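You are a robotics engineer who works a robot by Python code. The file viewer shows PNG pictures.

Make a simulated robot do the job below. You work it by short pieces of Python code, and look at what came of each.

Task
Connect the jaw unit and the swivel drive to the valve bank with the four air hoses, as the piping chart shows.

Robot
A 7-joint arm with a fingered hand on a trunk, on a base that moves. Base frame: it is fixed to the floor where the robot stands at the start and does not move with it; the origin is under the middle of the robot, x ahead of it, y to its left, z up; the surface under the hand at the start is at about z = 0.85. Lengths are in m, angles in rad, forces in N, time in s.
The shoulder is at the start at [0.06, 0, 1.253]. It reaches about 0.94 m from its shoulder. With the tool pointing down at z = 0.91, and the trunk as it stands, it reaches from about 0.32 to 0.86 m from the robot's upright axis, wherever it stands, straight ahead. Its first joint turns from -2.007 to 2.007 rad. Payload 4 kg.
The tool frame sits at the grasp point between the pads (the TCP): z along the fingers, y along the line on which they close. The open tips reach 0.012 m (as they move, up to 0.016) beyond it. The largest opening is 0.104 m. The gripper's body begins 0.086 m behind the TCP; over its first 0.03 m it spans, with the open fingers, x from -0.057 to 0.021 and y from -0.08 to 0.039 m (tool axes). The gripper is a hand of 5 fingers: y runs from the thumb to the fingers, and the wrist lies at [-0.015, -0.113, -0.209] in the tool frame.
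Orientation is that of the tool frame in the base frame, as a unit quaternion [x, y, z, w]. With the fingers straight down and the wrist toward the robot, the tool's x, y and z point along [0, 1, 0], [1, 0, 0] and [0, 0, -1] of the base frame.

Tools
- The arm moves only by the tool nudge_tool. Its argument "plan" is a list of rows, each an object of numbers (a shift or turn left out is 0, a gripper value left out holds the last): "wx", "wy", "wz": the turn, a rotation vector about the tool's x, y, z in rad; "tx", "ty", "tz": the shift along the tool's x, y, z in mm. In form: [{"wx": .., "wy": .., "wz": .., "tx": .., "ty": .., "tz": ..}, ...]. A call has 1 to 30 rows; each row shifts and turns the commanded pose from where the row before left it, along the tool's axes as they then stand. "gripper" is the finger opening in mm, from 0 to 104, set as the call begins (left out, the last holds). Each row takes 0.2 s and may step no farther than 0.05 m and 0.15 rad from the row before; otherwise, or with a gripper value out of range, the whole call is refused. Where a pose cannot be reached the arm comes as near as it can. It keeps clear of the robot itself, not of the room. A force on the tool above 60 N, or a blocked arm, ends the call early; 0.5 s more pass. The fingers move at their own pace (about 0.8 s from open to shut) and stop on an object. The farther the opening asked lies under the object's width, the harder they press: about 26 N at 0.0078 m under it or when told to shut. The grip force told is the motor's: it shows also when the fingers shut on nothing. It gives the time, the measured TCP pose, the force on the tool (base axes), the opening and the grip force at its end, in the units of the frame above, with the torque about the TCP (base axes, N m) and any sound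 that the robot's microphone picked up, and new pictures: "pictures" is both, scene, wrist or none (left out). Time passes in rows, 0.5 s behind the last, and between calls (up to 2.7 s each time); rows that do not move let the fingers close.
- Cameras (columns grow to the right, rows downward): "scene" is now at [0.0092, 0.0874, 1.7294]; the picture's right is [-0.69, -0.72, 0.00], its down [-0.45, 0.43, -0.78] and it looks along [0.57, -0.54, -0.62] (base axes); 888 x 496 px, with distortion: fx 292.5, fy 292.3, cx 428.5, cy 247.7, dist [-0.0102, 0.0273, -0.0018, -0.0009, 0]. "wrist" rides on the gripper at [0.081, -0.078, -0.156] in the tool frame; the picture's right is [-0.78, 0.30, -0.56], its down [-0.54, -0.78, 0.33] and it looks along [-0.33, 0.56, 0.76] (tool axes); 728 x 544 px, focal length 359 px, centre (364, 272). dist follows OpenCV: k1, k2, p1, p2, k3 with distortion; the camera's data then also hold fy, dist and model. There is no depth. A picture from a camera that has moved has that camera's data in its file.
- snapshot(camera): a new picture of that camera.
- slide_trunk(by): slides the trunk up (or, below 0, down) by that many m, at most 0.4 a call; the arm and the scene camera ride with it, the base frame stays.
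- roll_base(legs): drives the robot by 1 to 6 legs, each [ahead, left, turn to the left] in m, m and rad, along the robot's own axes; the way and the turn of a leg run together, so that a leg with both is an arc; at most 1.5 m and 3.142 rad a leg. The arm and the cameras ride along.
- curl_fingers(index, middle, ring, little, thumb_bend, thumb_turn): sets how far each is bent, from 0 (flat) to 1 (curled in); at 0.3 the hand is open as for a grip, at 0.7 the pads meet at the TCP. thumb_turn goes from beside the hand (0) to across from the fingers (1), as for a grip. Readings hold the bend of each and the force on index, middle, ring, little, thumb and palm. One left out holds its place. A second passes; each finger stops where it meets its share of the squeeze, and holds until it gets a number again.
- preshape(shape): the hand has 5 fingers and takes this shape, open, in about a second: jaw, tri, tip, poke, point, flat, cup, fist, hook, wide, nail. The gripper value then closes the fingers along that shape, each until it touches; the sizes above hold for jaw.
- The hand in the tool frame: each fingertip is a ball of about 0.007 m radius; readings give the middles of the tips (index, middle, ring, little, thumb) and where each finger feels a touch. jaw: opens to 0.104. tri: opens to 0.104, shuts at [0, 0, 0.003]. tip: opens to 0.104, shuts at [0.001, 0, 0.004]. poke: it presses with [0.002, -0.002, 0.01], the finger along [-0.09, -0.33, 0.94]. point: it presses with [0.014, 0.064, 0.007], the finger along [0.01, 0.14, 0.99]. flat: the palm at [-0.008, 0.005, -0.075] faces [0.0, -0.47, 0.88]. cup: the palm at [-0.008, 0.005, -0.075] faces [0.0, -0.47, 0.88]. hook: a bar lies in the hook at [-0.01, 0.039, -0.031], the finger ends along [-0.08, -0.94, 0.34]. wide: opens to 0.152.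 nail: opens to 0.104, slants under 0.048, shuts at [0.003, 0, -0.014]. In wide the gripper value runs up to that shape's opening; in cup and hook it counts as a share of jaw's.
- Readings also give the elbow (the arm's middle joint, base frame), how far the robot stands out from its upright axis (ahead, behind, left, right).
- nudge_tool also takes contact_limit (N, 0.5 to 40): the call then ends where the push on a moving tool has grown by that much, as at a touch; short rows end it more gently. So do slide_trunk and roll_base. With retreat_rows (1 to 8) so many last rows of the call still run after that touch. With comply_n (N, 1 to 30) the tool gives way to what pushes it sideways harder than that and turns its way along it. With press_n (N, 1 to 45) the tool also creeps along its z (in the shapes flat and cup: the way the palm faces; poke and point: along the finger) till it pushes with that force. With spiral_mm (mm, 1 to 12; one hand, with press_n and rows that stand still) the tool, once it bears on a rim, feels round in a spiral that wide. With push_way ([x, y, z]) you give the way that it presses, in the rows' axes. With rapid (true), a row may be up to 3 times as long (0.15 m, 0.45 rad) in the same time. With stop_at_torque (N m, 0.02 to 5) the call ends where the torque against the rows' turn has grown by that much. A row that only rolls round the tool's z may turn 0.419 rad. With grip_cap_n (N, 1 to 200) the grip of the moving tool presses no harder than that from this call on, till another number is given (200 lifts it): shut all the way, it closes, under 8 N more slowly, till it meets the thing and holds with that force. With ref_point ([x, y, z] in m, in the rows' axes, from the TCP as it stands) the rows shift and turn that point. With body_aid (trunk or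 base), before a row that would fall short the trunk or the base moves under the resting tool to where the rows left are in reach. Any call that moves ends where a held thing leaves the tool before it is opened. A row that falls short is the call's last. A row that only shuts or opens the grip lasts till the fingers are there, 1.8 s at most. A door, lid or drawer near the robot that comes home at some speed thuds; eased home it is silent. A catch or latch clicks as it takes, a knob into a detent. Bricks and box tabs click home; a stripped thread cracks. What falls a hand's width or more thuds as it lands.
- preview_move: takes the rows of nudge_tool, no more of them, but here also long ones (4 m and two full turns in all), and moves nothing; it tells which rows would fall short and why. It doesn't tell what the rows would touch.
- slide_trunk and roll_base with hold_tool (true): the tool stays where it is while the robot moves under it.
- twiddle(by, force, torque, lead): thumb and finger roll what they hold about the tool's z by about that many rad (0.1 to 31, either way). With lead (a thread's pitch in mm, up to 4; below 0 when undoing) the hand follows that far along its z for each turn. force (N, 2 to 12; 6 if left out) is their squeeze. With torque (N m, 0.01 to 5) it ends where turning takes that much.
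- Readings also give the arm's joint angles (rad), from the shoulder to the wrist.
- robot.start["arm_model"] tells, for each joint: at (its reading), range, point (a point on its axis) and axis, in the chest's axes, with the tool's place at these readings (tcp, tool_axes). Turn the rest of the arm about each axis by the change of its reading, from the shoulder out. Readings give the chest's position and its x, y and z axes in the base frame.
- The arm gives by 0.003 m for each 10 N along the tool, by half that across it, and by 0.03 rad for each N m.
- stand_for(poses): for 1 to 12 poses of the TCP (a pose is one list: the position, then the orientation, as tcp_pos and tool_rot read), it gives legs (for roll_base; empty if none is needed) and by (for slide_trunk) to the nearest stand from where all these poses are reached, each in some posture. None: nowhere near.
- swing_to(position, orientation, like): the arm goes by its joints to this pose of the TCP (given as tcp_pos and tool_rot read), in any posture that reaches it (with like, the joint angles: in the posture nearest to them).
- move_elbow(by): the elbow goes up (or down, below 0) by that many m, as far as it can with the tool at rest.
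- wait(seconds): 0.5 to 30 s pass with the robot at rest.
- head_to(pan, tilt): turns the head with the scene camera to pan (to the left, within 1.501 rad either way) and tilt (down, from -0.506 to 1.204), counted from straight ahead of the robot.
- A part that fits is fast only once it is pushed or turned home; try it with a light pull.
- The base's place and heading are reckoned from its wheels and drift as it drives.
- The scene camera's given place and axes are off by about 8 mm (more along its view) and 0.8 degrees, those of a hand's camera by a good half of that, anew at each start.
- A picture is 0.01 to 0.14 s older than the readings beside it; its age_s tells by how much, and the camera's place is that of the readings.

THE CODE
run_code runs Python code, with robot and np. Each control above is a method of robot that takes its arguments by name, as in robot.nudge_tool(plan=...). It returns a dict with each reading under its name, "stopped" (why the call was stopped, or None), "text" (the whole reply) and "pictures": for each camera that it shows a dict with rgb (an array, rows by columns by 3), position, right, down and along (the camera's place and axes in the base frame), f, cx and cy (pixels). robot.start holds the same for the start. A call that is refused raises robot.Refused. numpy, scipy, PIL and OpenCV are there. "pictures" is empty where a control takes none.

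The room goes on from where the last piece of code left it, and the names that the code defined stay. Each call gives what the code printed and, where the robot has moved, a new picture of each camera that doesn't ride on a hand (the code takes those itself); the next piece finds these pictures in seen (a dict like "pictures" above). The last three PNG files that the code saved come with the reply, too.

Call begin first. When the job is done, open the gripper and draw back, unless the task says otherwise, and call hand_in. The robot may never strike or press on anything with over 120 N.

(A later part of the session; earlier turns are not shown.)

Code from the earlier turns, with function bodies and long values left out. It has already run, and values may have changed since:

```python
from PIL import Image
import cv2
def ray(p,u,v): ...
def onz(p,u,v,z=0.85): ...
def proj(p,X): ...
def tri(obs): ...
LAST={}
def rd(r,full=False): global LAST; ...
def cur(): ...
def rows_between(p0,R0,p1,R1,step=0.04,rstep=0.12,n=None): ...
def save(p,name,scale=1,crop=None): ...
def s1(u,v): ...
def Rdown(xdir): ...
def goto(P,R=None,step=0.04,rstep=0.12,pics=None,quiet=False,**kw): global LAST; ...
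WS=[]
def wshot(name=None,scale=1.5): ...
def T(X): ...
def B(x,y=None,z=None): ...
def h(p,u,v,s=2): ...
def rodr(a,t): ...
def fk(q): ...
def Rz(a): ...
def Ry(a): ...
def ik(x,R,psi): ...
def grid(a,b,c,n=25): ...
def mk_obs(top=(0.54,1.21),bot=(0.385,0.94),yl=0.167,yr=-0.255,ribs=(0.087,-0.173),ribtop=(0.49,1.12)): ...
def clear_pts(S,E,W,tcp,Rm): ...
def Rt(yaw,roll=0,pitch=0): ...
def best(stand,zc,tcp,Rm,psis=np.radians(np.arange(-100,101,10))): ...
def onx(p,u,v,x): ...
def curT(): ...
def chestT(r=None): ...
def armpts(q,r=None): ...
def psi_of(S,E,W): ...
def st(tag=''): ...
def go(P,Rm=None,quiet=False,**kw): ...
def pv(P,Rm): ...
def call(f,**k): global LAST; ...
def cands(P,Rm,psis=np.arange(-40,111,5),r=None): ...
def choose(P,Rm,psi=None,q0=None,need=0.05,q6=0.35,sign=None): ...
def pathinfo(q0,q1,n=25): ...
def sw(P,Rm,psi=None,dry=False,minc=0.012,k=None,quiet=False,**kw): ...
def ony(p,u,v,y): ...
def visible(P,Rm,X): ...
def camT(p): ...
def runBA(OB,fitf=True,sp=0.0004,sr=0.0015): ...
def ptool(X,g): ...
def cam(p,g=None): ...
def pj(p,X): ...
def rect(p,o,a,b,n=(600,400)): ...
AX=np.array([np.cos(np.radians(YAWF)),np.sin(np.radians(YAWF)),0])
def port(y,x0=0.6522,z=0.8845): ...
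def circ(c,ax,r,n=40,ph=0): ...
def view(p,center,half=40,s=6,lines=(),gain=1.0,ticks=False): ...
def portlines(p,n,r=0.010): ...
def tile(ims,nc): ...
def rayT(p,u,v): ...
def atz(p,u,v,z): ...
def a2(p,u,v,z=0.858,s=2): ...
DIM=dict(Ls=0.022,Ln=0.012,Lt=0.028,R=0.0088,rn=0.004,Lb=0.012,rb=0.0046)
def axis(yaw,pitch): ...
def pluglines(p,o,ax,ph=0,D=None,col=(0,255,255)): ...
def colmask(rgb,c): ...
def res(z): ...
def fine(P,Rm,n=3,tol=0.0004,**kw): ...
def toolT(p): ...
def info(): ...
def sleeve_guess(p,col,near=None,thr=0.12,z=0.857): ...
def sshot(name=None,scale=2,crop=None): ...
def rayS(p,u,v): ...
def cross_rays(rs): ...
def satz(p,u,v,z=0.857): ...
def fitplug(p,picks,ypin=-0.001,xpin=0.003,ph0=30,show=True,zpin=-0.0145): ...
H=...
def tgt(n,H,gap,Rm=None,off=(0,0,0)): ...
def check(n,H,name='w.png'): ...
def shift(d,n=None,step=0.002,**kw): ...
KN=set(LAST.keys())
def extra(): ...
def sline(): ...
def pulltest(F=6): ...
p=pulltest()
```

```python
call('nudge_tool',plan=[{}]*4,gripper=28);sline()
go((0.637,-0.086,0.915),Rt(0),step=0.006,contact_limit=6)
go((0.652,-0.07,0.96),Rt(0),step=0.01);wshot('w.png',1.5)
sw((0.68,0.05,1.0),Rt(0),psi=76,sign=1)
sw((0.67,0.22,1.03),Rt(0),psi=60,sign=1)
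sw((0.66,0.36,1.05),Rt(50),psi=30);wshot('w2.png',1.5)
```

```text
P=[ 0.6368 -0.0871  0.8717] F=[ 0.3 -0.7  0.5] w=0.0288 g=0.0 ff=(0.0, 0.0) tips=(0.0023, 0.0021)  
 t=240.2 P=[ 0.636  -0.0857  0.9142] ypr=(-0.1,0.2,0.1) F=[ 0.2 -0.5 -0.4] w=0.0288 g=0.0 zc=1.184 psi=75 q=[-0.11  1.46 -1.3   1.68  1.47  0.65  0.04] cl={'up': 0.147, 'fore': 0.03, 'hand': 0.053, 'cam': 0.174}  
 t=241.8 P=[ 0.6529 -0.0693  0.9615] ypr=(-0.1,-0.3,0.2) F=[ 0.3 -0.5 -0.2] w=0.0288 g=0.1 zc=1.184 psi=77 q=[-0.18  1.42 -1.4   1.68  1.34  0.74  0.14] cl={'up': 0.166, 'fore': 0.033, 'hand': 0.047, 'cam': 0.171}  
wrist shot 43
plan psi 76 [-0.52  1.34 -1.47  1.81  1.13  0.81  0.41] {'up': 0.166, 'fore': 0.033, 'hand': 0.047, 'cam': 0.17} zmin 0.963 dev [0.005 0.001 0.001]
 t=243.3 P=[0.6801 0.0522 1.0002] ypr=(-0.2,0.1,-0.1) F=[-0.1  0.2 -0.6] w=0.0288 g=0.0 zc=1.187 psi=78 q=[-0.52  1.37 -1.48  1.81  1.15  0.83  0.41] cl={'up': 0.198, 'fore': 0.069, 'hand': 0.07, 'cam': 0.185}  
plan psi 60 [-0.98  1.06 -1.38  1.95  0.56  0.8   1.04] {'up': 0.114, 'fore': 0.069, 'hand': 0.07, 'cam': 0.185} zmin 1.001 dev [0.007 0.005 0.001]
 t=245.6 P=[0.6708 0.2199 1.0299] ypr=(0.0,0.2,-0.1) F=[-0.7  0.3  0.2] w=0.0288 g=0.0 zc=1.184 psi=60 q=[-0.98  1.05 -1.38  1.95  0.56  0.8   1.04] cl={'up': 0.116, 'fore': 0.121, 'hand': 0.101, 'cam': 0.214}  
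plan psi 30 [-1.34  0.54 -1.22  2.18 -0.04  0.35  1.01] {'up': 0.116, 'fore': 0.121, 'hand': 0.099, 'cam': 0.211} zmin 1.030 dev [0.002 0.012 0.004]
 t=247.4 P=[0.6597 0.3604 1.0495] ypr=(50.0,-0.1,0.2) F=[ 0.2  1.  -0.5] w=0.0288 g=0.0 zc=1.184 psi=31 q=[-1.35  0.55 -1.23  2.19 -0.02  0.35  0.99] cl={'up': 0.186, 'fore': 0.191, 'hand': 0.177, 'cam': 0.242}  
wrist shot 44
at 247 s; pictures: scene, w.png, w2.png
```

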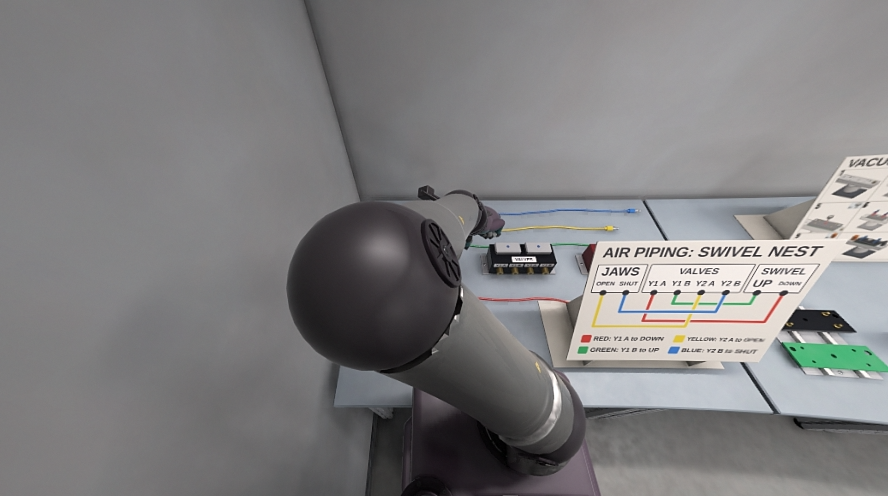

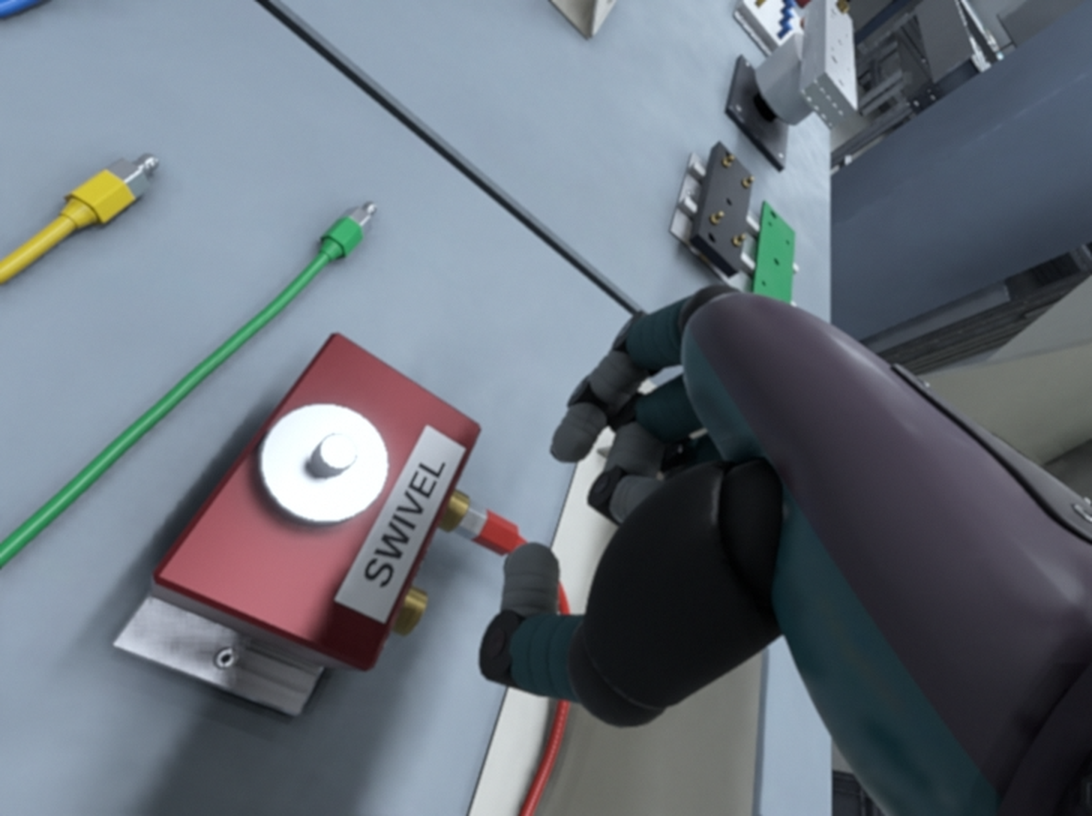

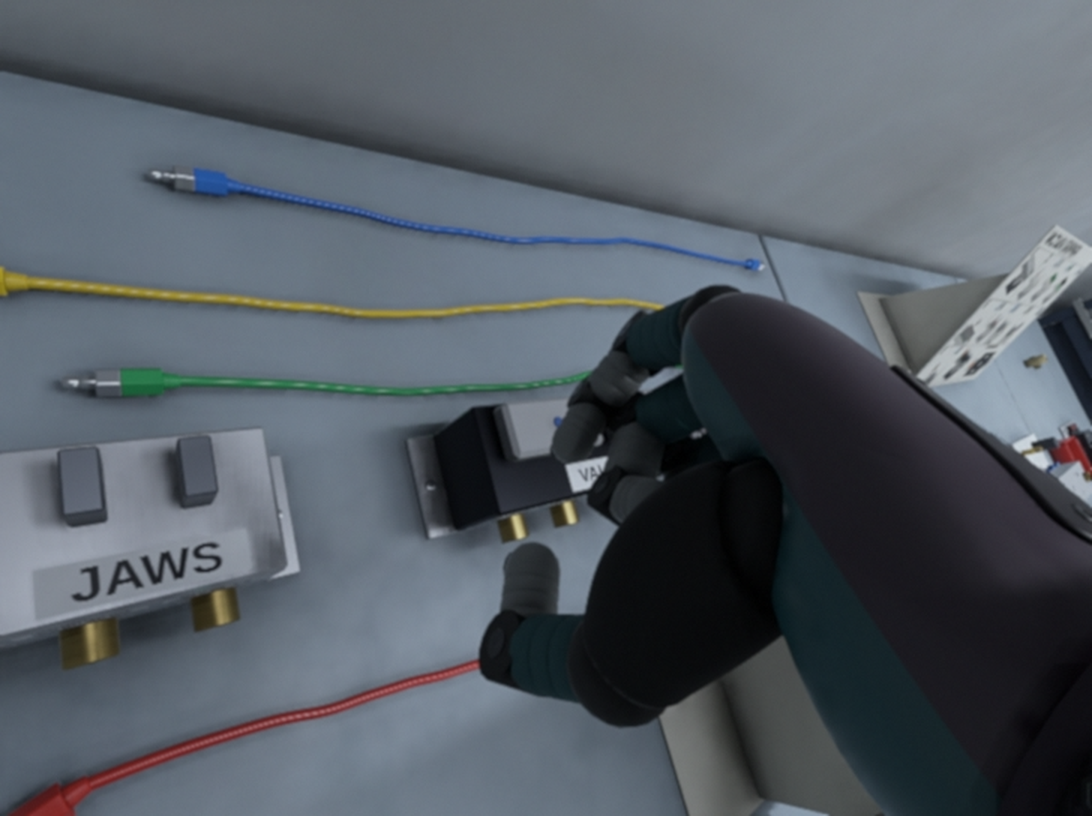

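```python
def tool_atx(p,u,v,x):
    tp,Rm=toolT(p);c,d=rayT(p,u,v);c=Rm.T@(c-tp);d=Rm.T@d;return c+d*(x-c[0])/d[0]
for nm,p,pts in (('shut',WS[37],dict(thumbIP=(508,603),thumbMP=(600,660),DIP=(562,417),PIP=(609,352),ttip=(538,535))),('open28',WS[44],dict(thumbIP=(494,646),DIP=(579,393),PIP=(627,333),ttip=(531,568)))):
    for k,(u,v) in pts.items():
        print(nm,k,[tool_atx(p,(u+.5)/1.5-.5,(v+.5)/1.5-.5,x) for x in ((0.003,) if k=='ttip' else (0.008,0.012))])
call('slide_trunk',by=0.13);st()
for yaw in (105,):
  for k in cands((0.565,0.51,0.845),Rt(yaw),[-20,0,20,40]): print(k['psi'],k['q'].round(2),{a:round(v,3) for a,v in k['cl'].items()})
```

```text
shut thumbIP [array([ 0.008 , -0.0352, -0.0182]), array([ 0.012 , -0.0374, -0.0259])]
shut thumbMP [array([ 0.008 , -0.0484, -0.0598]), array([ 0.012 , -0.0497, -0.065 ])]
shut DIP [array([ 0.008 ,  0.0276, -0.0119]), array([ 0.012 ,  0.0216, -0.02  ])]
shut PIP [array([ 0.008 ,  0.0478, -0.0286]), array([ 0.012 ,  0.0405, -0.0356])]
shut ttip [array([ 0.003 , -0.0127, -0.0126])]
open28 thumbIP [array([ 0.008 , -0.0459, -0.0185]), array([ 0.012 , -0.0474, -0.0262])]
open28 DIP [array([ 0.008 ,  0.0352, -0.0178]), array([ 0.012 ,  0.0287, -0.0256])]
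open28 PIP [array([ 0.008 ,  0.052 , -0.0359]), array([ 0.012 ,  0.0445, -0.0425])]
open28 ttip [array([ 0.003 , -0.0231, -0.0148])]
 t=249.5 P=[0.6596 0.359  1.1794] ypr=(49.8,0.0,0.3) F=[-0.1  0.2 -0.3] w=0.0288 g=0.0 zc=1.314 psi=30 q=[-1.35  0.55 -1.23  2.19 -0.04  0.35  1.01] cl={'up': 0.188, 'fore': 0.193, 'hand': 0.163, 'cam': 0.243}  
-20 [-0.32  1.39  0.24  2.09 -2.86  1.02  2.92] {'up': 0.243, 'fore': 0.234, 'hand': 0.212, 'cam': 0.147}
-20 [-0.32  1.39  0.24  2.09  0.28 -1.02 -0.22] {'up': 0.243, 'fore': 0.234, 'hand': 0.212, 'cam': 0.147}
0 [-0.62  1.35  0.    2.09  0.26 -0.93  0.13] {'up': 0.169, 'fore': 0.174, 'hand': 0.212, 'cam': 0.147}
20 [-0.93  1.39 -0.24  2.09  0.2  -0.86  0.5 ] {'up': 0.092, 'fore': 0.097, 'hand': 0.212, 'cam': 0.147}
40 [-1.21  1.49 -0.45  2.09  0.11 -0.82  0.91] {'up': 0.04, 'fore': 0.045, 'hand': 0.212, 'cam': 0.147}
at 250 s; pictures: scene
```

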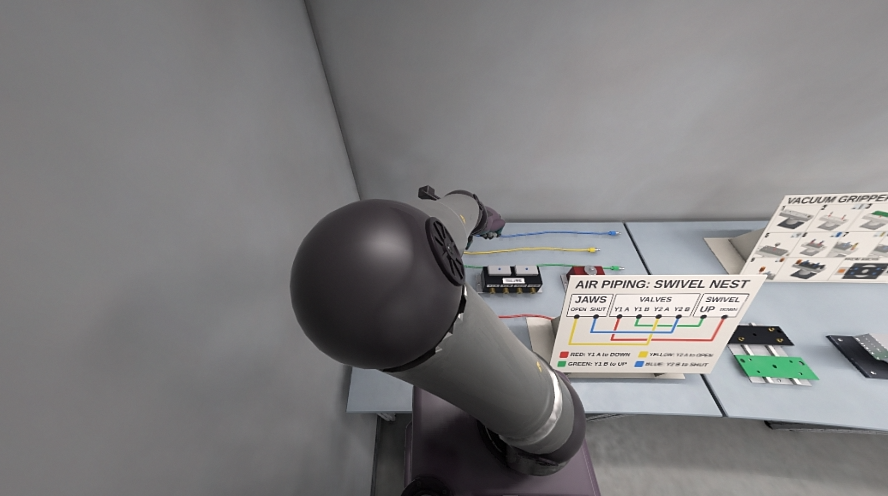

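```python
sw((0.62,0.42,1.08),Rt(90),psi=10,sign=-1)
sw((0.57,0.49,0.93),Rt(105),psi=0,sign=-1);p=wshot('w.png',1.5)
Image.fromarray(view(p,(240,330),70,7,[],1.6,True)).save('w2.png')
```

```text
plan psi 10 [-0.66  0.5  -0.37  2.4   0.15 -0.34  0.22] {'up': 0.188, 'fore': 0.193, 'hand': 0.164, 'cam': 0.214} zmin 1.080 dev [0.002 0.002 0.022]
 t=251.5 P=[0.6196 0.4198 1.0805] ypr=(89.7,-0.2,0.0) F=[0.4 0.  0.3] w=0.0288 g=0.2 zc=1.314 psi=10 q=[-0.68  0.5  -0.38  2.4   0.16 -0.34  0.23] cl={'up': 0.262, 'fore': 0.222, 'hand': 0.201, 'cam': 0.213}  
plan psi 0 [-0.54  1.07  0.    2.29  0.21 -0.86  0.08] {'up': 0.21, 'fore': 0.215, 'hand': 0.201, 'cam': 0.167} zmin 0.930 dev [0.015 0.001 0.001]
 t=253.4 P=[0.571  0.491  0.9296] ypr=(104.8,-0.2,0.1) F=[ 0.3 -0.   0.4] w=0.0288 g=0.1 zc=1.314 psi=-0 q=[-0.55  1.07  0.    2.29  0.23 -0.86  0.07] cl={'up': 0.208, 'fore': 0.213, 'hand': 0.23, 'cam': 0.165}  
wrist shot 45
at 253 s; pictures: scene, w.png, w2.png
```

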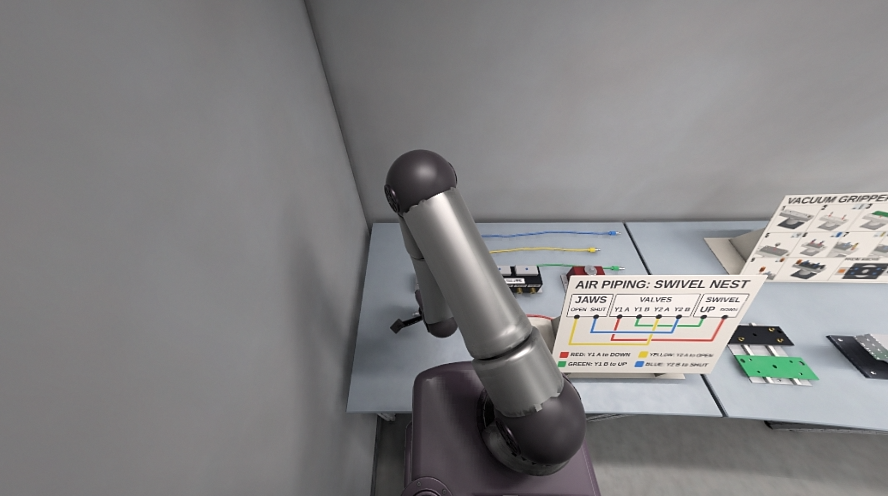

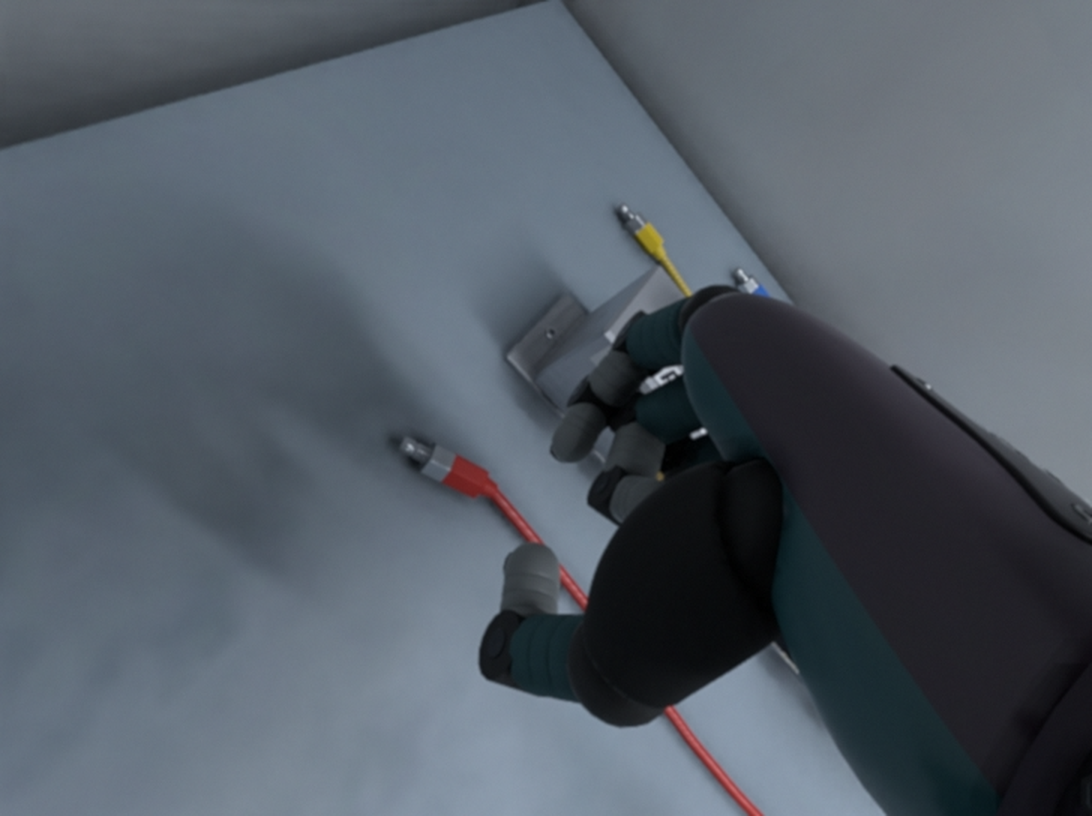

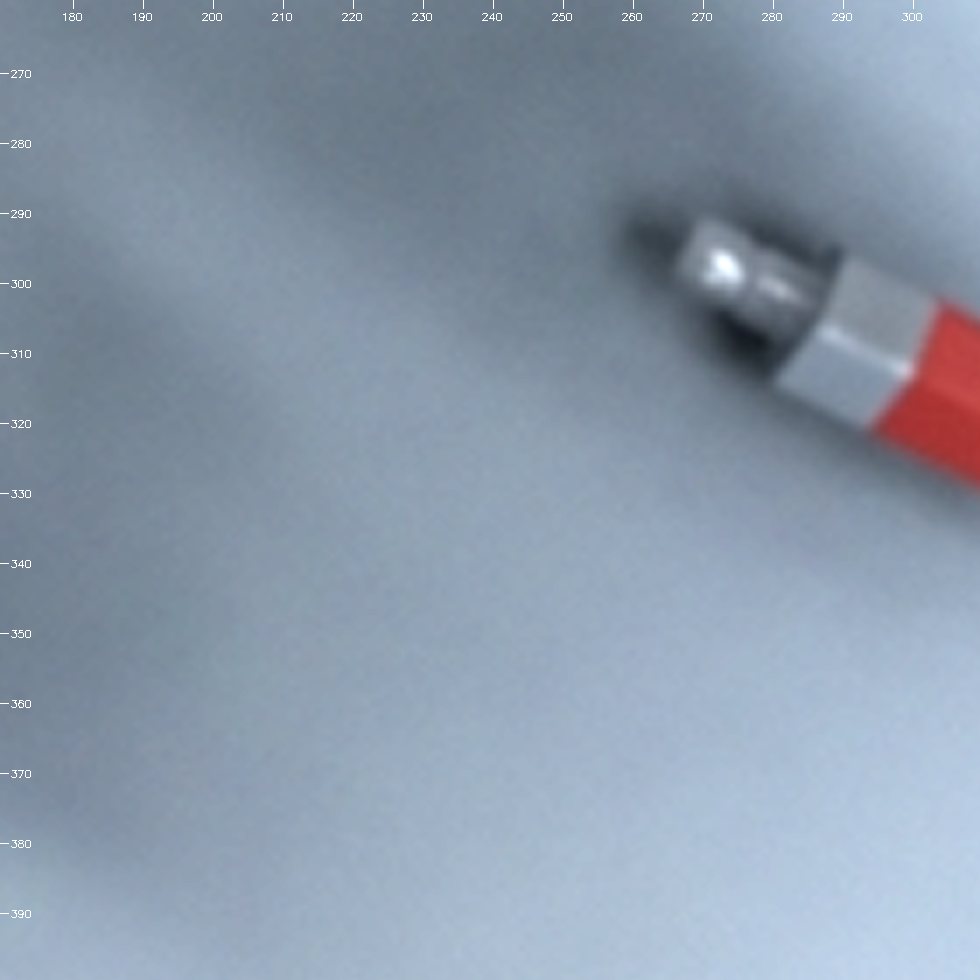

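```python
from scipy.optimize import minimize
def hullmask(pts,u0,v0,n,ss=4):
    m=np.zeros((n*ss,n*ss),np.uint8);q=((pts-[u0-0.5,v0-0.5])*ss-0.5)
    hq=cv2.convexHull(q.astype(np.float32))[:,0]
    cv2.fillConvexPoly(m,np.round(hq*16).astype(np.int32),255,cv2.LINE_AA,4);return m.astype(np.float32)/255
def fitlying(p,col,o0,yaw0,z=0.857,name='fit.png',half=45):
    u,v=pj(p,np.array([o0[0],o0[1],z])-0.006*axis(yaw0,0));u0,v0=int(u)-half,int(v)-half;n=2*half
    f=colmask(cv2.GaussianBlur(p['rgb'],(0,0),0.5),col)
    f=cv2.warpAffine(f.astype(np.float32),np.array([[1,0,-u0],[0,1,-v0]],float),(n,n),borderMode=cv2.BORDER_REPLICATE)
    lo=np.median(f);hi=np.percentile(f,98.5);f=np.clip(((f-lo)/(hi-lo)-0.15)/0.6,0,1)
    c,_=cam(p)
    def model(zz):
        o=np.array([zz[0],zz[1],z]);ax=axis(zz[2],0)
        Hs=[circ(o+s*ax,ax,DIM['R'],6)[:6] for s in (-DIM['Ls'],0,DIM['Ln'])]
        sl=hullmask(pj(p,np.vstack(Hs[:2])),u0,v0,n)
        if (c-o)@ax>0: sl=sl*(1-hullmask(pj(p,np.vstack(Hs[1:])),u0,v0,n))
        boot=hullmask(pj(p,np.vstack([circ(o-DIM['Ls']*ax,ax,0.0048,12),circ(o-(DIM['Ls']+0.007)*ax,ax,0.0036,12)])),u0,v0,n)
        m=cv2.resize(np.maximum(sl,boot),(n,n),interpolation=cv2.INTER_AREA);return cv2.GaussianBlur(m,(0,0),0.7)
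    def cost(x):
        m=model([o0[0]+x[0]*1e-3,o0[1]+x[1]*1e-3,yaw0+x[2]*3]);return (m*m-2*m*f).sum()
    best_=min((minimize(cost,x0,method='Nelder-Mead',options=dict(initial_simplex=np.array(x0)+np.vstack([np.zeros(3),np.eye(3)*1.5]),xatol=0.03,fatol=0.05)) for x0 in ([0,0,0],[1,1,1],[-1,-1,-1])),key=lambda s:s.fun)
    x=best_.x;o=np.array([o0[0]+x[0]*1e-3,o0[1]+x[1]*1e-3,z]);yaw=yaw0+x[2]*3
    print('plug',col,o,'yaw %.1f'%yaw)
    im=view(p,pj(p,o),50,6,pluglines(p,o,axis(yaw,0)),1.6,True)
    if name: Image.fromarray(im).save(name)
    return o,yaw
DIM['Lt']=0.0238
o0=a2(p,449,469,0.857,1.5);t=a2(p,407,445,0.857,1.5);yaw0=np.degrees(np.arctan2(*(t-o0)[1::-1]));print(o0,yaw0)
o,yaw=fitlying(p,'red',o0,yaw0,name='fit0.png')
PIN=0.0045
def over(o,yaw,z,roll=0):
    Rm=Rt(yaw,roll);P=o-PIN*axis(yaw,0)-Rm@np.array([0.0027,-0.0005,-0.014]);P[2]=z;return P,Rm
P,Rm=over(o,yaw,0.875);go(P,Rm,step=0.008,contact_limit=5)
p=wshot();o,yaw=fitlying(p,'red',o,yaw)
```

```text
[0.5962 0.5082 0.857 ] 106.08435824749296
plug red [0.5964 0.5095 0.857 ] yaw 107.5
 t=256.4 P=[0.5982 0.5024 0.8753] ypr=(107.4,0.0,-0.5) F=[-0.6  0.3  0. ] w=0.0288 g=0.1 zc=1.313 psi=1 q=[-0.51  1.23 -0.01  2.1   0.15 -0.83  0.06] cl={'up': 0.205, 'fore': 0.21, 'hand': 0.22, 'cam': 0.158}  
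wrist shot 46
plug red [0.5954 0.5086 0.857 ] yaw 109.1
at 256 s; pictures: scene, fit0.png, fit.png
```

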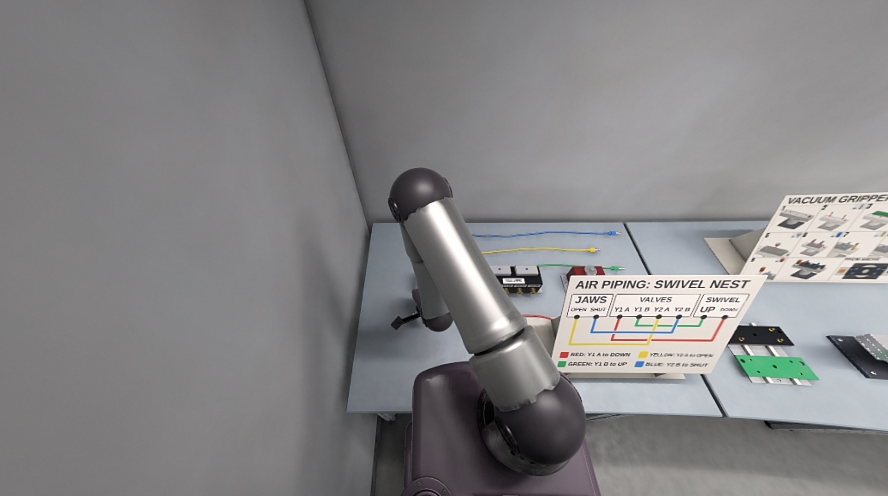

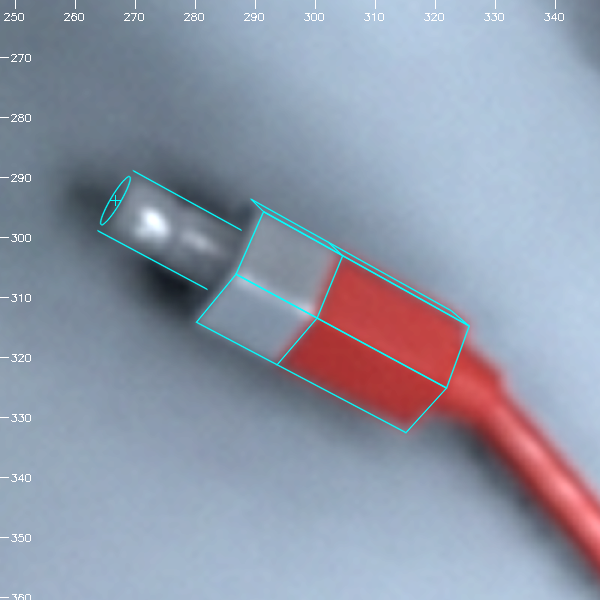

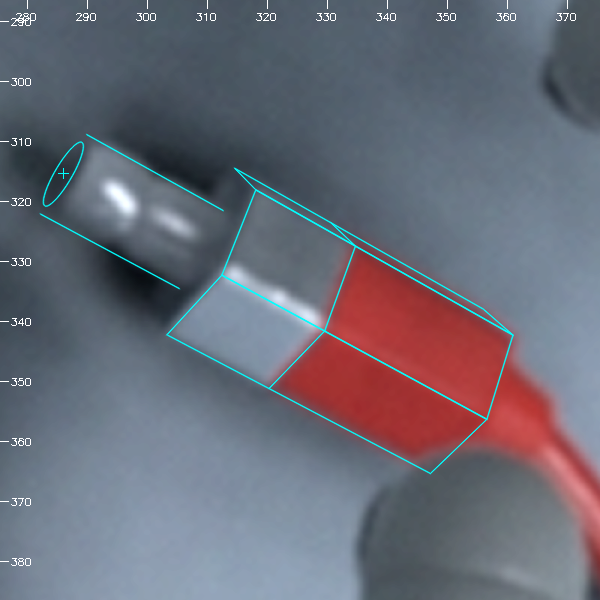

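```python
def descend(o,yaw,roll=0):
    P,Rm=over(o,yaw,0.856,roll);go(P,Rm,step=0.005,contact_limit=3,quiet=True)
    if LAST['stopped']: st();info();return False
    P[2]=0.838;go(P,Rm,step=0.0015,contact_limit=2.5,quiet=True);st();info()
    return curT()[0][2]<0.8475
def grab():
    call('nudge_tool',plan=[{}]*4,press_n=3)
    call('nudge_tool',plan=[{}]*8,gripper=0,press_n=3);sline();info()
    shift((0,0,0.024),step=0.006);sline();info()
    p=wshot();Image.fromarray(view(p,(355,330),55,9,[],1.7,True)).save('hand.png');return p
if descend(o,yaw): p=grab()
```

```text
t=260.6 pos=[0.7058 0.3354 0.844 ] rot=[ 0.677  0.736  0.001 -0.001] F=[0.3, -0.1, 1.5] T=[0.0, -0.02, 0.01] w=0.0282 g=0.1 stopped=stopped in row 12: the force on the tool changed by as much as was asked; the commanded pose now lies on the row's line, as far along as the tool got
 t=260.6 P=[0.5993 0.5014 0.844 ] ypr=(109.3,0.2,0.0) F=[ 0.3 -0.   1.5] w=0.0282 g=0.1 zc=1.313 psi=1 q=[-0.5   1.34 -0.01  2.03  0.11 -0.87  0.06] cl={'up': 0.204, 'fore': 0.209, 'hand': 0.221, 'cam': 0.163} STOP stopped in row 12: the force on the tool changed by as much as was asked; the commanded pose now lies on the row's line, as far along as the tool got 
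{'gripper_width': 0.0282, 'grasp_force': 0.1, 'finger forces': [1.3, 0.0, 0.0, 0.0, 0.1, 0.1], 'touch': [[0.0064, 0.0166, -0.0059], None, None, None, None]} [[0.001, 0.0205, -0.0138], [-0.0075, -0.004, -0.0472]] [0.0021, -0.0215, -0.0159]
P=[0.5975 0.5021 0.8426] F=[ 0.2 -0.   1.5] w=0.0092 g=26.2 ff=(22.5, 22.1) tips=(0.0046, 0.0024)  
{'gripper_width': 0.0092, 'grasp_force': 26.2, 'finger forces': [22.5, 0.1, 0.1, 0.0, 22.1, 0.1], 'touch': [[0.003, 0.0052, -0.0144], None, None, None, [0.0026, -0.0091, -0.0137]]} [[0.0046, 0.0103, -0.0149], [-0.0079, -0.0035, -0.059]] [0.0024, -0.0128, -0.0157]
P=[0.5992 0.5011 0.8637] F=[ 0.6  0.1 -0.5] w=0.0085 g=25.7 ff=(21.3, 21.3) tips=(0.0046, 0.0025)  
{'gripper_width': 0.0085, 'grasp_force': 25.7, 'finger forces': [21.3, 0.0, 0.0, 0.0, 21.3, 0.0], 'touch': [[0.0037, 0.0062, -0.0151], None, None, None, [0.0028, -0.0089, -0.0139]]} [[0.0046, 0.0103, -0.0149], [-0.0079, -0.0035, -0.059]] [0.0025, -0.0131, -0.0148]
wrist shot 47
at 266 s; pictures: scene, hand.png
```

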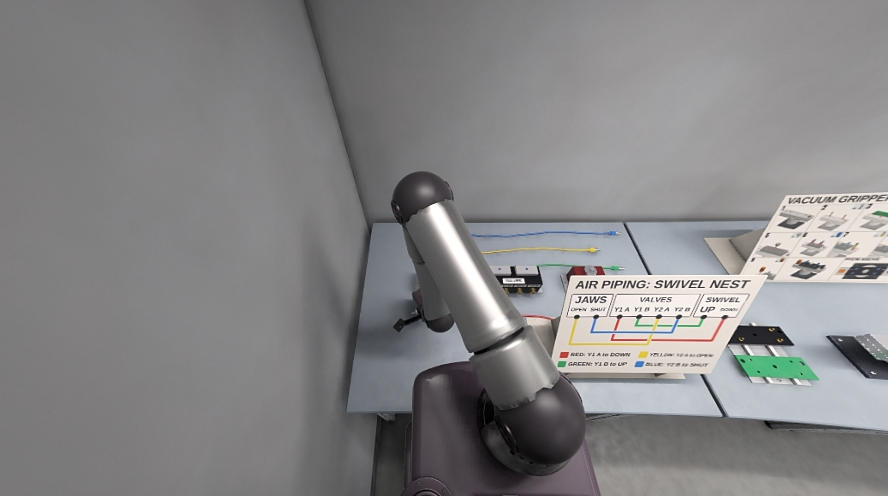

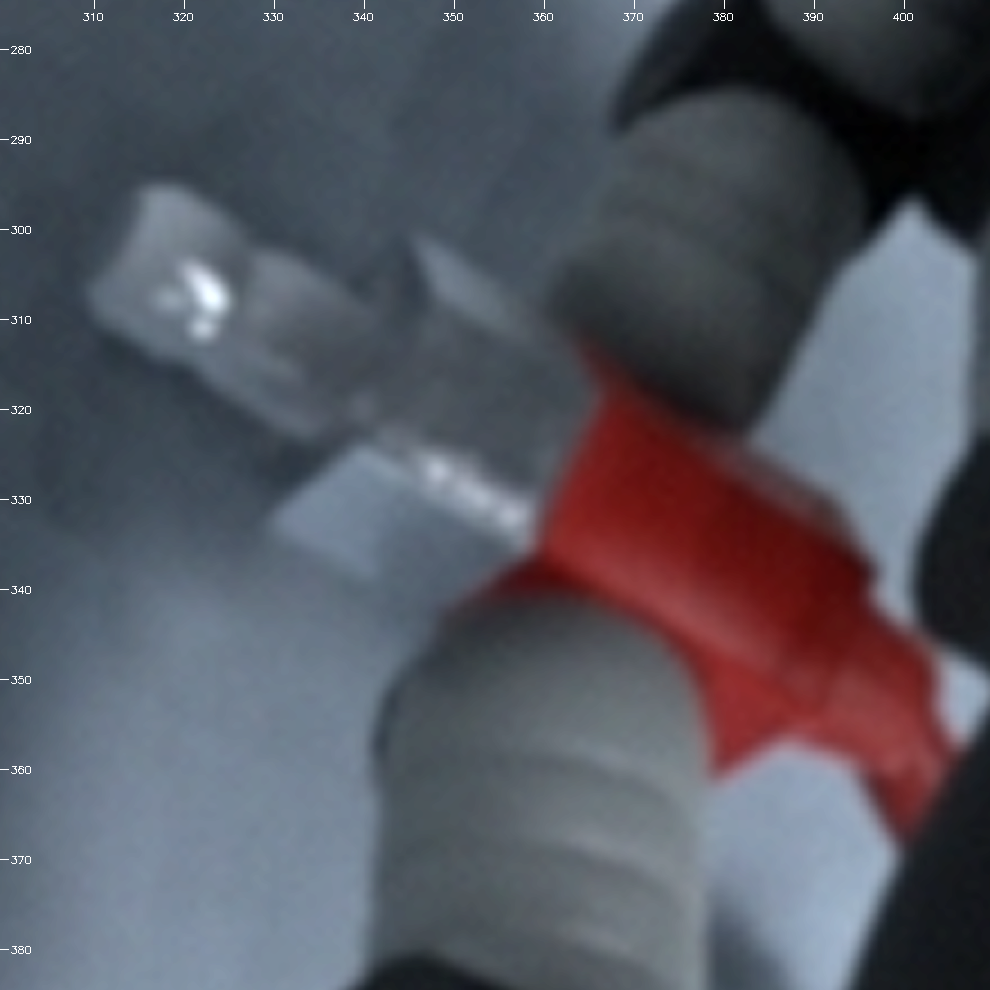

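```python
go((0.58,0.49,0.905),Rt(100),step=0.012)
sw((0.53,0.46,0.905),Rt(40),psi=-5,sign=-1)
sw((0.50,0.38,0.90),Rt(10),psi=0,sign=-1)
p=wshot('w2.png',1.5)
sw((0.56,0.30,0.895),Rt(0),psi=0,sign=-1)
sw((0.60,0.264,0.885),Rt(0),psi=0,sign=-1);info()
p=wshot('w.png',1.5);Image.fromarray(view(p,(355,330),55,9,[],1.7,True)).save('hand.png')
```

```text
t=267.2 P=[0.5787 0.4923 0.9067] ypr=(100.1,0.2,-0.2) F=[ 1.4  0.8 -0.1] w=0.0085 g=25.8 zc=1.313 psi=-1 q=[-0.54  1.15  0.02  2.22  0.3  -0.86  0.09] cl={'up': 0.203, 'fore': 0.208, 'hand': 0.228, 'cam': 0.157}  
plan psi -5 [-0.77  1.13  0.08  2.13  1.53 -0.71  0.2 ] {'up': 0.144, 'fore': 0.149, 'hand': 0.163, 'cam': 0.14} zmin 0.905 dev [0.019 0.008 0.   ]
 t=269.3 P=[0.5298 0.4599 0.9051] ypr=(40.0,-0.1,0.1) F=[-0.6  0.8 -0.2] w=0.0084 g=26.2 zc=1.314 psi=-6 q=[-0.76  1.14  0.09  2.13  1.52 -0.73  0.2 ] cl={'up': 0.146, 'fore': 0.151, 'hand': 0.161, 'cam': 0.143}  
plan psi 0 [-0.67  1.16 -0.    2.17  1.82 -0.58  0.3 ] {'up': 0.146, 'fore': 0.151, 'hand': 0.161, 'cam': 0.142} zmin 0.900 dev [0.001 0.003 0.001]
 t=270.5 P=[0.4992 0.38   0.8996] ypr=(10.0,0.0,0.0) F=[-0.8  0.2  0.4] w=0.008 g=26.1 zc=1.316 psi=1 q=[-0.69  1.16 -0.01  2.17  1.83 -0.56  0.3 ] cl={'up': 0.164, 'fore': 0.169, 'hand': 0.175, 'cam': 0.244}  
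wrist shot 48
plan psi 0 [-0.3   1.17  0.    2.06  1.76 -0.62  0.14] {'up': 0.164, 'fore': 0.169, 'hand': 0.13, 'cam': 0.235} zmin 0.895 dev [0.003 0.006 0.001]
 t=271.9 P=[0.5594 0.3    0.8961] ypr=(0.0,-0.0,-0.2) F=[-0.6 -0.7 -0.5] w=0.0061 g=26.0 zc=1.314 psi=-1 q=[-0.29  1.16  0.02  2.07  1.74 -0.64  0.15] cl={'up': 0.263, 'fore': 0.21, 'hand': 0.129, 'cam': 0.234}  
plan psi 0 [-0.16  1.19  0.    1.96  1.72 -0.64  0.01] {'up': 0.244, 'fore': 0.176, 'hand': 0.13, 'cam': 0.234} zmin 0.885 dev [0.001 0.002 0.   ]
 t=273.0 P=[0.599  0.2641 0.8845] ypr=(0.0,-0.0,-0.1) F=[0.5 0.3 0. ] w=0.0062 g=26.0 zc=1.312 psi=1 q=[-0.17  1.18 -0.01  1.96  1.72 -0.63  0.01] cl={'up': 0.245, 'fore': 0.177, 'hand': 0.135, 'cam': 0.233}  
{'gripper_width': 0.0062, 'grasp_force': 26.0, 'finger forces': [24.5, 0.0, 0.0, 0.1, 23.5, 0.0], 'touch': [[0.0022, 0.0057, -0.0144], None, None, None, [0.002, -0.0083, -0.0142]]} [[0.0045, 0.009, -0.014], [-0.0079, -0.0035, -0.059]] [0.0011, -0.0126, -0.0152]
wrist shot 49
at 273 s; pictures: scene, w2.png, w.png, hand.png
```

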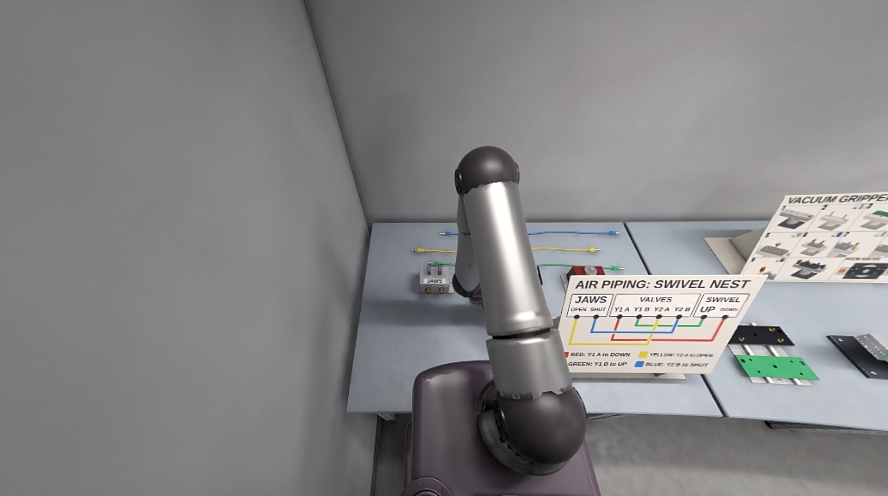

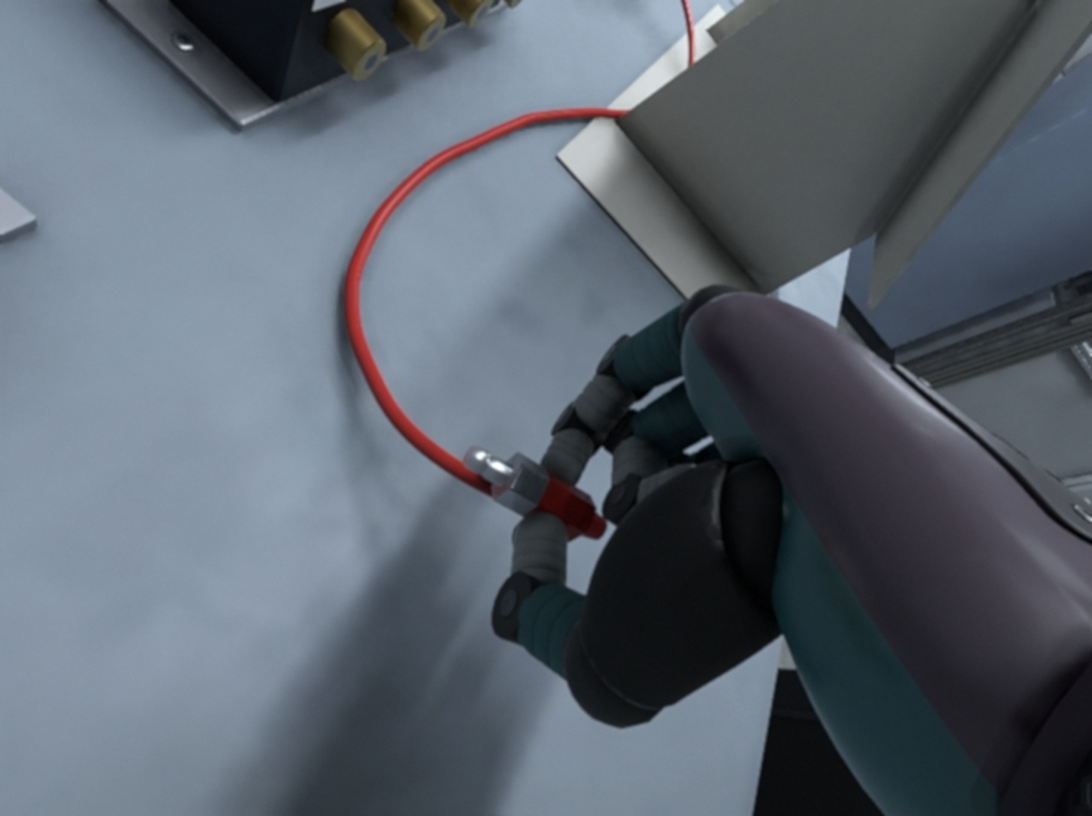

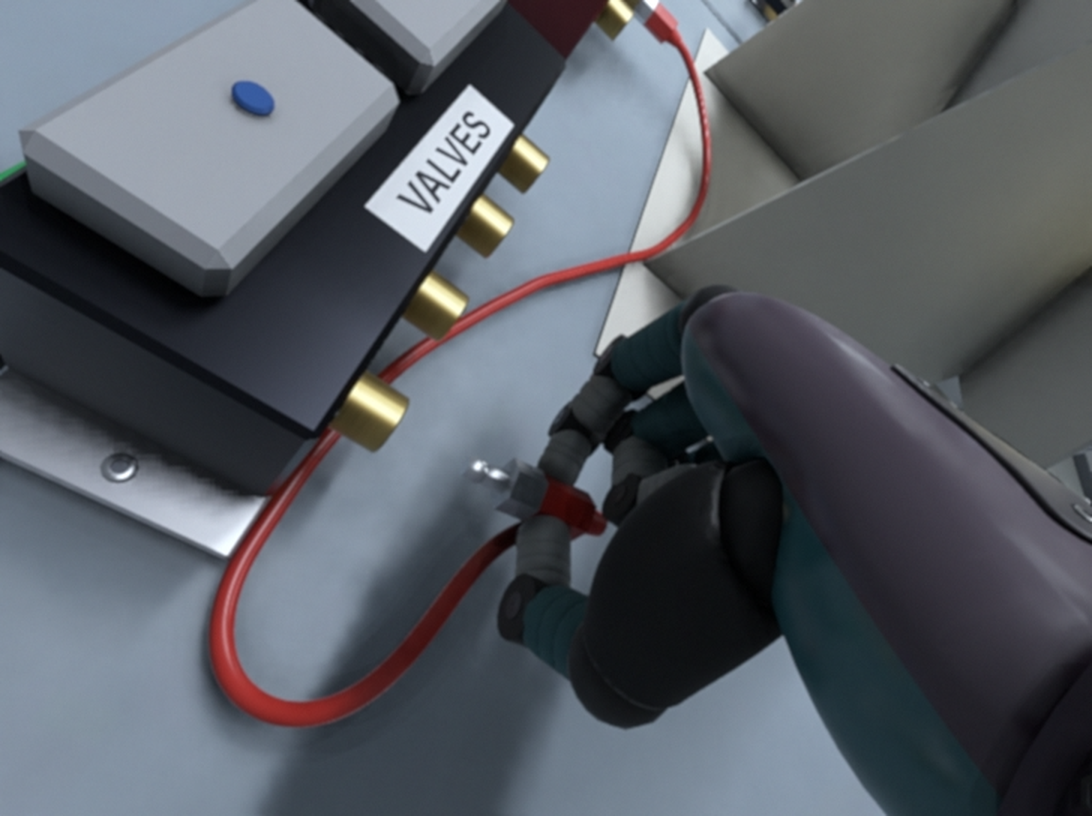

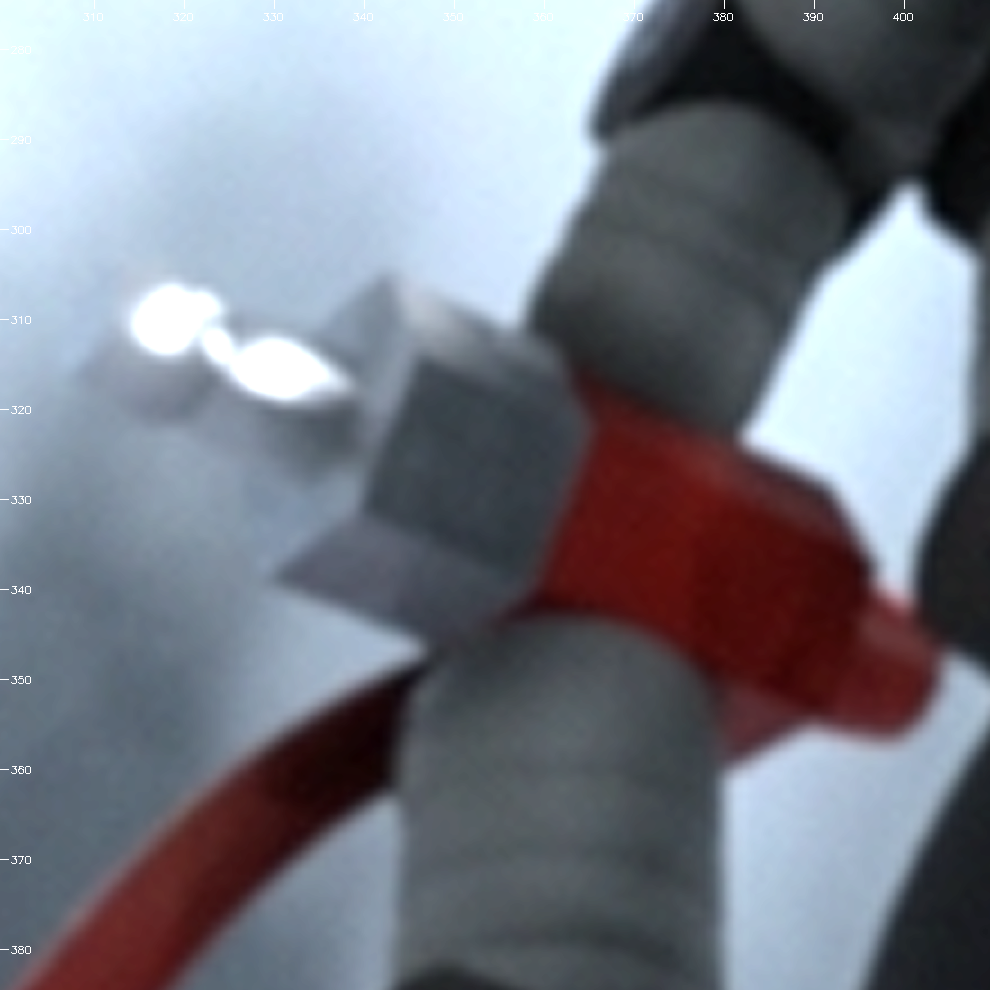

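```python
sw((0.57,0.34,0.90),Rt(10),psi=0,sign=-1)
sw((0.55,0.44,0.905),Rt(35),psi=-5,sign=-1)
sw((0.56,0.485,0.905),Rt(50),psi=-5,sign=-1);info()
wshot('w.png',1.2)
sw((0.62,0.46,0.96),Rt(35),psi=-5,sign=-1)
sw((0.70,0.40,0.975),Rt(15),psi=0,sign=-1);info()
wshot('w2.png',1.2)
```

```text
plan psi 0 [-0.43  1.14  0.    2.07  1.73 -0.63  0.1 ] {'up': 0.237, 'fore': 0.177, 'hand': 0.136, 'cam': 0.233} zmin 0.884 dev [0.002 0.002 0.   ]
 t=274.1 P=[0.5703 0.3408 0.8992] ypr=(10.0,0.1,0.1) F=[-0.1  0.6  0.1] w=0.0062 g=26.0 zc=1.315 psi=-1 q=[-0.41  1.14  0.02  2.06  1.71 -0.65  0.12] cl={'up': 0.242, 'fore': 0.245, 'hand': 0.163, 'cam': 0.278}  
plan psi -5 [-0.68  1.13  0.08  2.1   1.55 -0.71  0.15] {'up': 0.168, 'fore': 0.173, 'hand': 0.162, 'cam': 0.165} zmin 0.902 dev [0.004 0.    0.   ]
 t=275.4 P=[0.5518 0.4402 0.9052] ypr=(34.9,-0.2,-0.2) F=[-0.   0.4 -0.1] w=0.0062 g=26.0 zc=1.314 psi=-6 q=[-0.66  1.13  0.09  2.1   1.55 -0.72  0.14] cl={'up': 0.172, 'fore': 0.176, 'hand': 0.176, 'cam': 0.165}  
plan psi -5 [-0.75  1.13  0.08  2.08  1.42 -0.72  0.09] {'up': 0.15, 'fore': 0.154, 'hand': 0.154, 'cam': 0.118} zmin 0.905 dev [0.001 0.    0.   ]
 t=276.3 P=[0.5596 0.4858 0.9051] ypr=(50.2,-0.1,0.2) F=[ 0.4  0.4 -0.2] w=0.0062 g=26.2 zc=1.314 psi=-6 q=[-0.74  1.13  0.09  2.08  1.41 -0.74  0.09] cl={'up': 0.152, 'fore': 0.153, 'hand': 0.153, 'cam': 0.117}  
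{'gripper_width': 0.0062, 'grasp_force': 26.2, 'finger forces': [24.1, 0.1, 0.1, 0.0, 23.7, 0.1], 'touch': [[0.0027, 0.0056, -0.0143], None, None, None, [0.0019, -0.0094, -0.0136]]} [[0.0045, 0.009, -0.014], [-0.0079, -0.0035, -0.059]] [0.0009, -0.0127, -0.0156]
wrist shot 50
plan psi -5 [-0.58  0.97  0.1   2.    1.79 -0.75 -0.27] {'up': 0.152, 'fore': 0.151, 'hand': 0.151, 'cam': 0.117} zmin 0.905 dev [0.003 0.    0.   ]
 t=277.5 P=[0.6201 0.4601 0.9606] ypr=(35.1,-0.3,0.2) F=[-0.3  0.1  0. ] w=0.0062 g=25.8 zc=1.313 psi=-6 q=[-0.56  0.96  0.11  2.    1.78 -0.76 -0.27] cl={'up': 0.213, 'fore': 0.156, 'hand': 0.156, 'cam': 0.144}  
plan psi 0 [-0.43  0.99 -0.    1.75  2.17 -0.8  -0.57] {'up': 0.213, 'fore': 0.156, 'hand': 0.156, 'cam': 0.145} zmin 0.960 dev [0.002 0.    0.001]
 t=278.8 P=[0.6988 0.4    0.9743] ypr=(15.2,-0.2,0.1) F=[-0.2  0.1 -0.1] w=0.0062 g=26.3 zc=1.314 psi=-2 q=[-0.4   0.98  0.04  1.76  2.13 -0.82 -0.55] cl={'up': 0.253, 'fore': 0.194, 'hand': 0.194, 'cam': 0.213}  
{'gripper_width': 0.0062, 'grasp_force': 26.3, 'finger forces': [24.1, 0.1, 0.0, 0.0, 23.8, 0.0], 'touch': [[0.0048, 0.0056, -0.0148], None, None, None, [0.0025, -0.0084, -0.014]]} [[0.0045, 0.009, -0.014], [-0.0079, -0.0035, -0.059]] [0.0009, -0.0127, -0.0156]
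wrist shot 51
at 279 s; pictures: scene, w.png, w2.png
```

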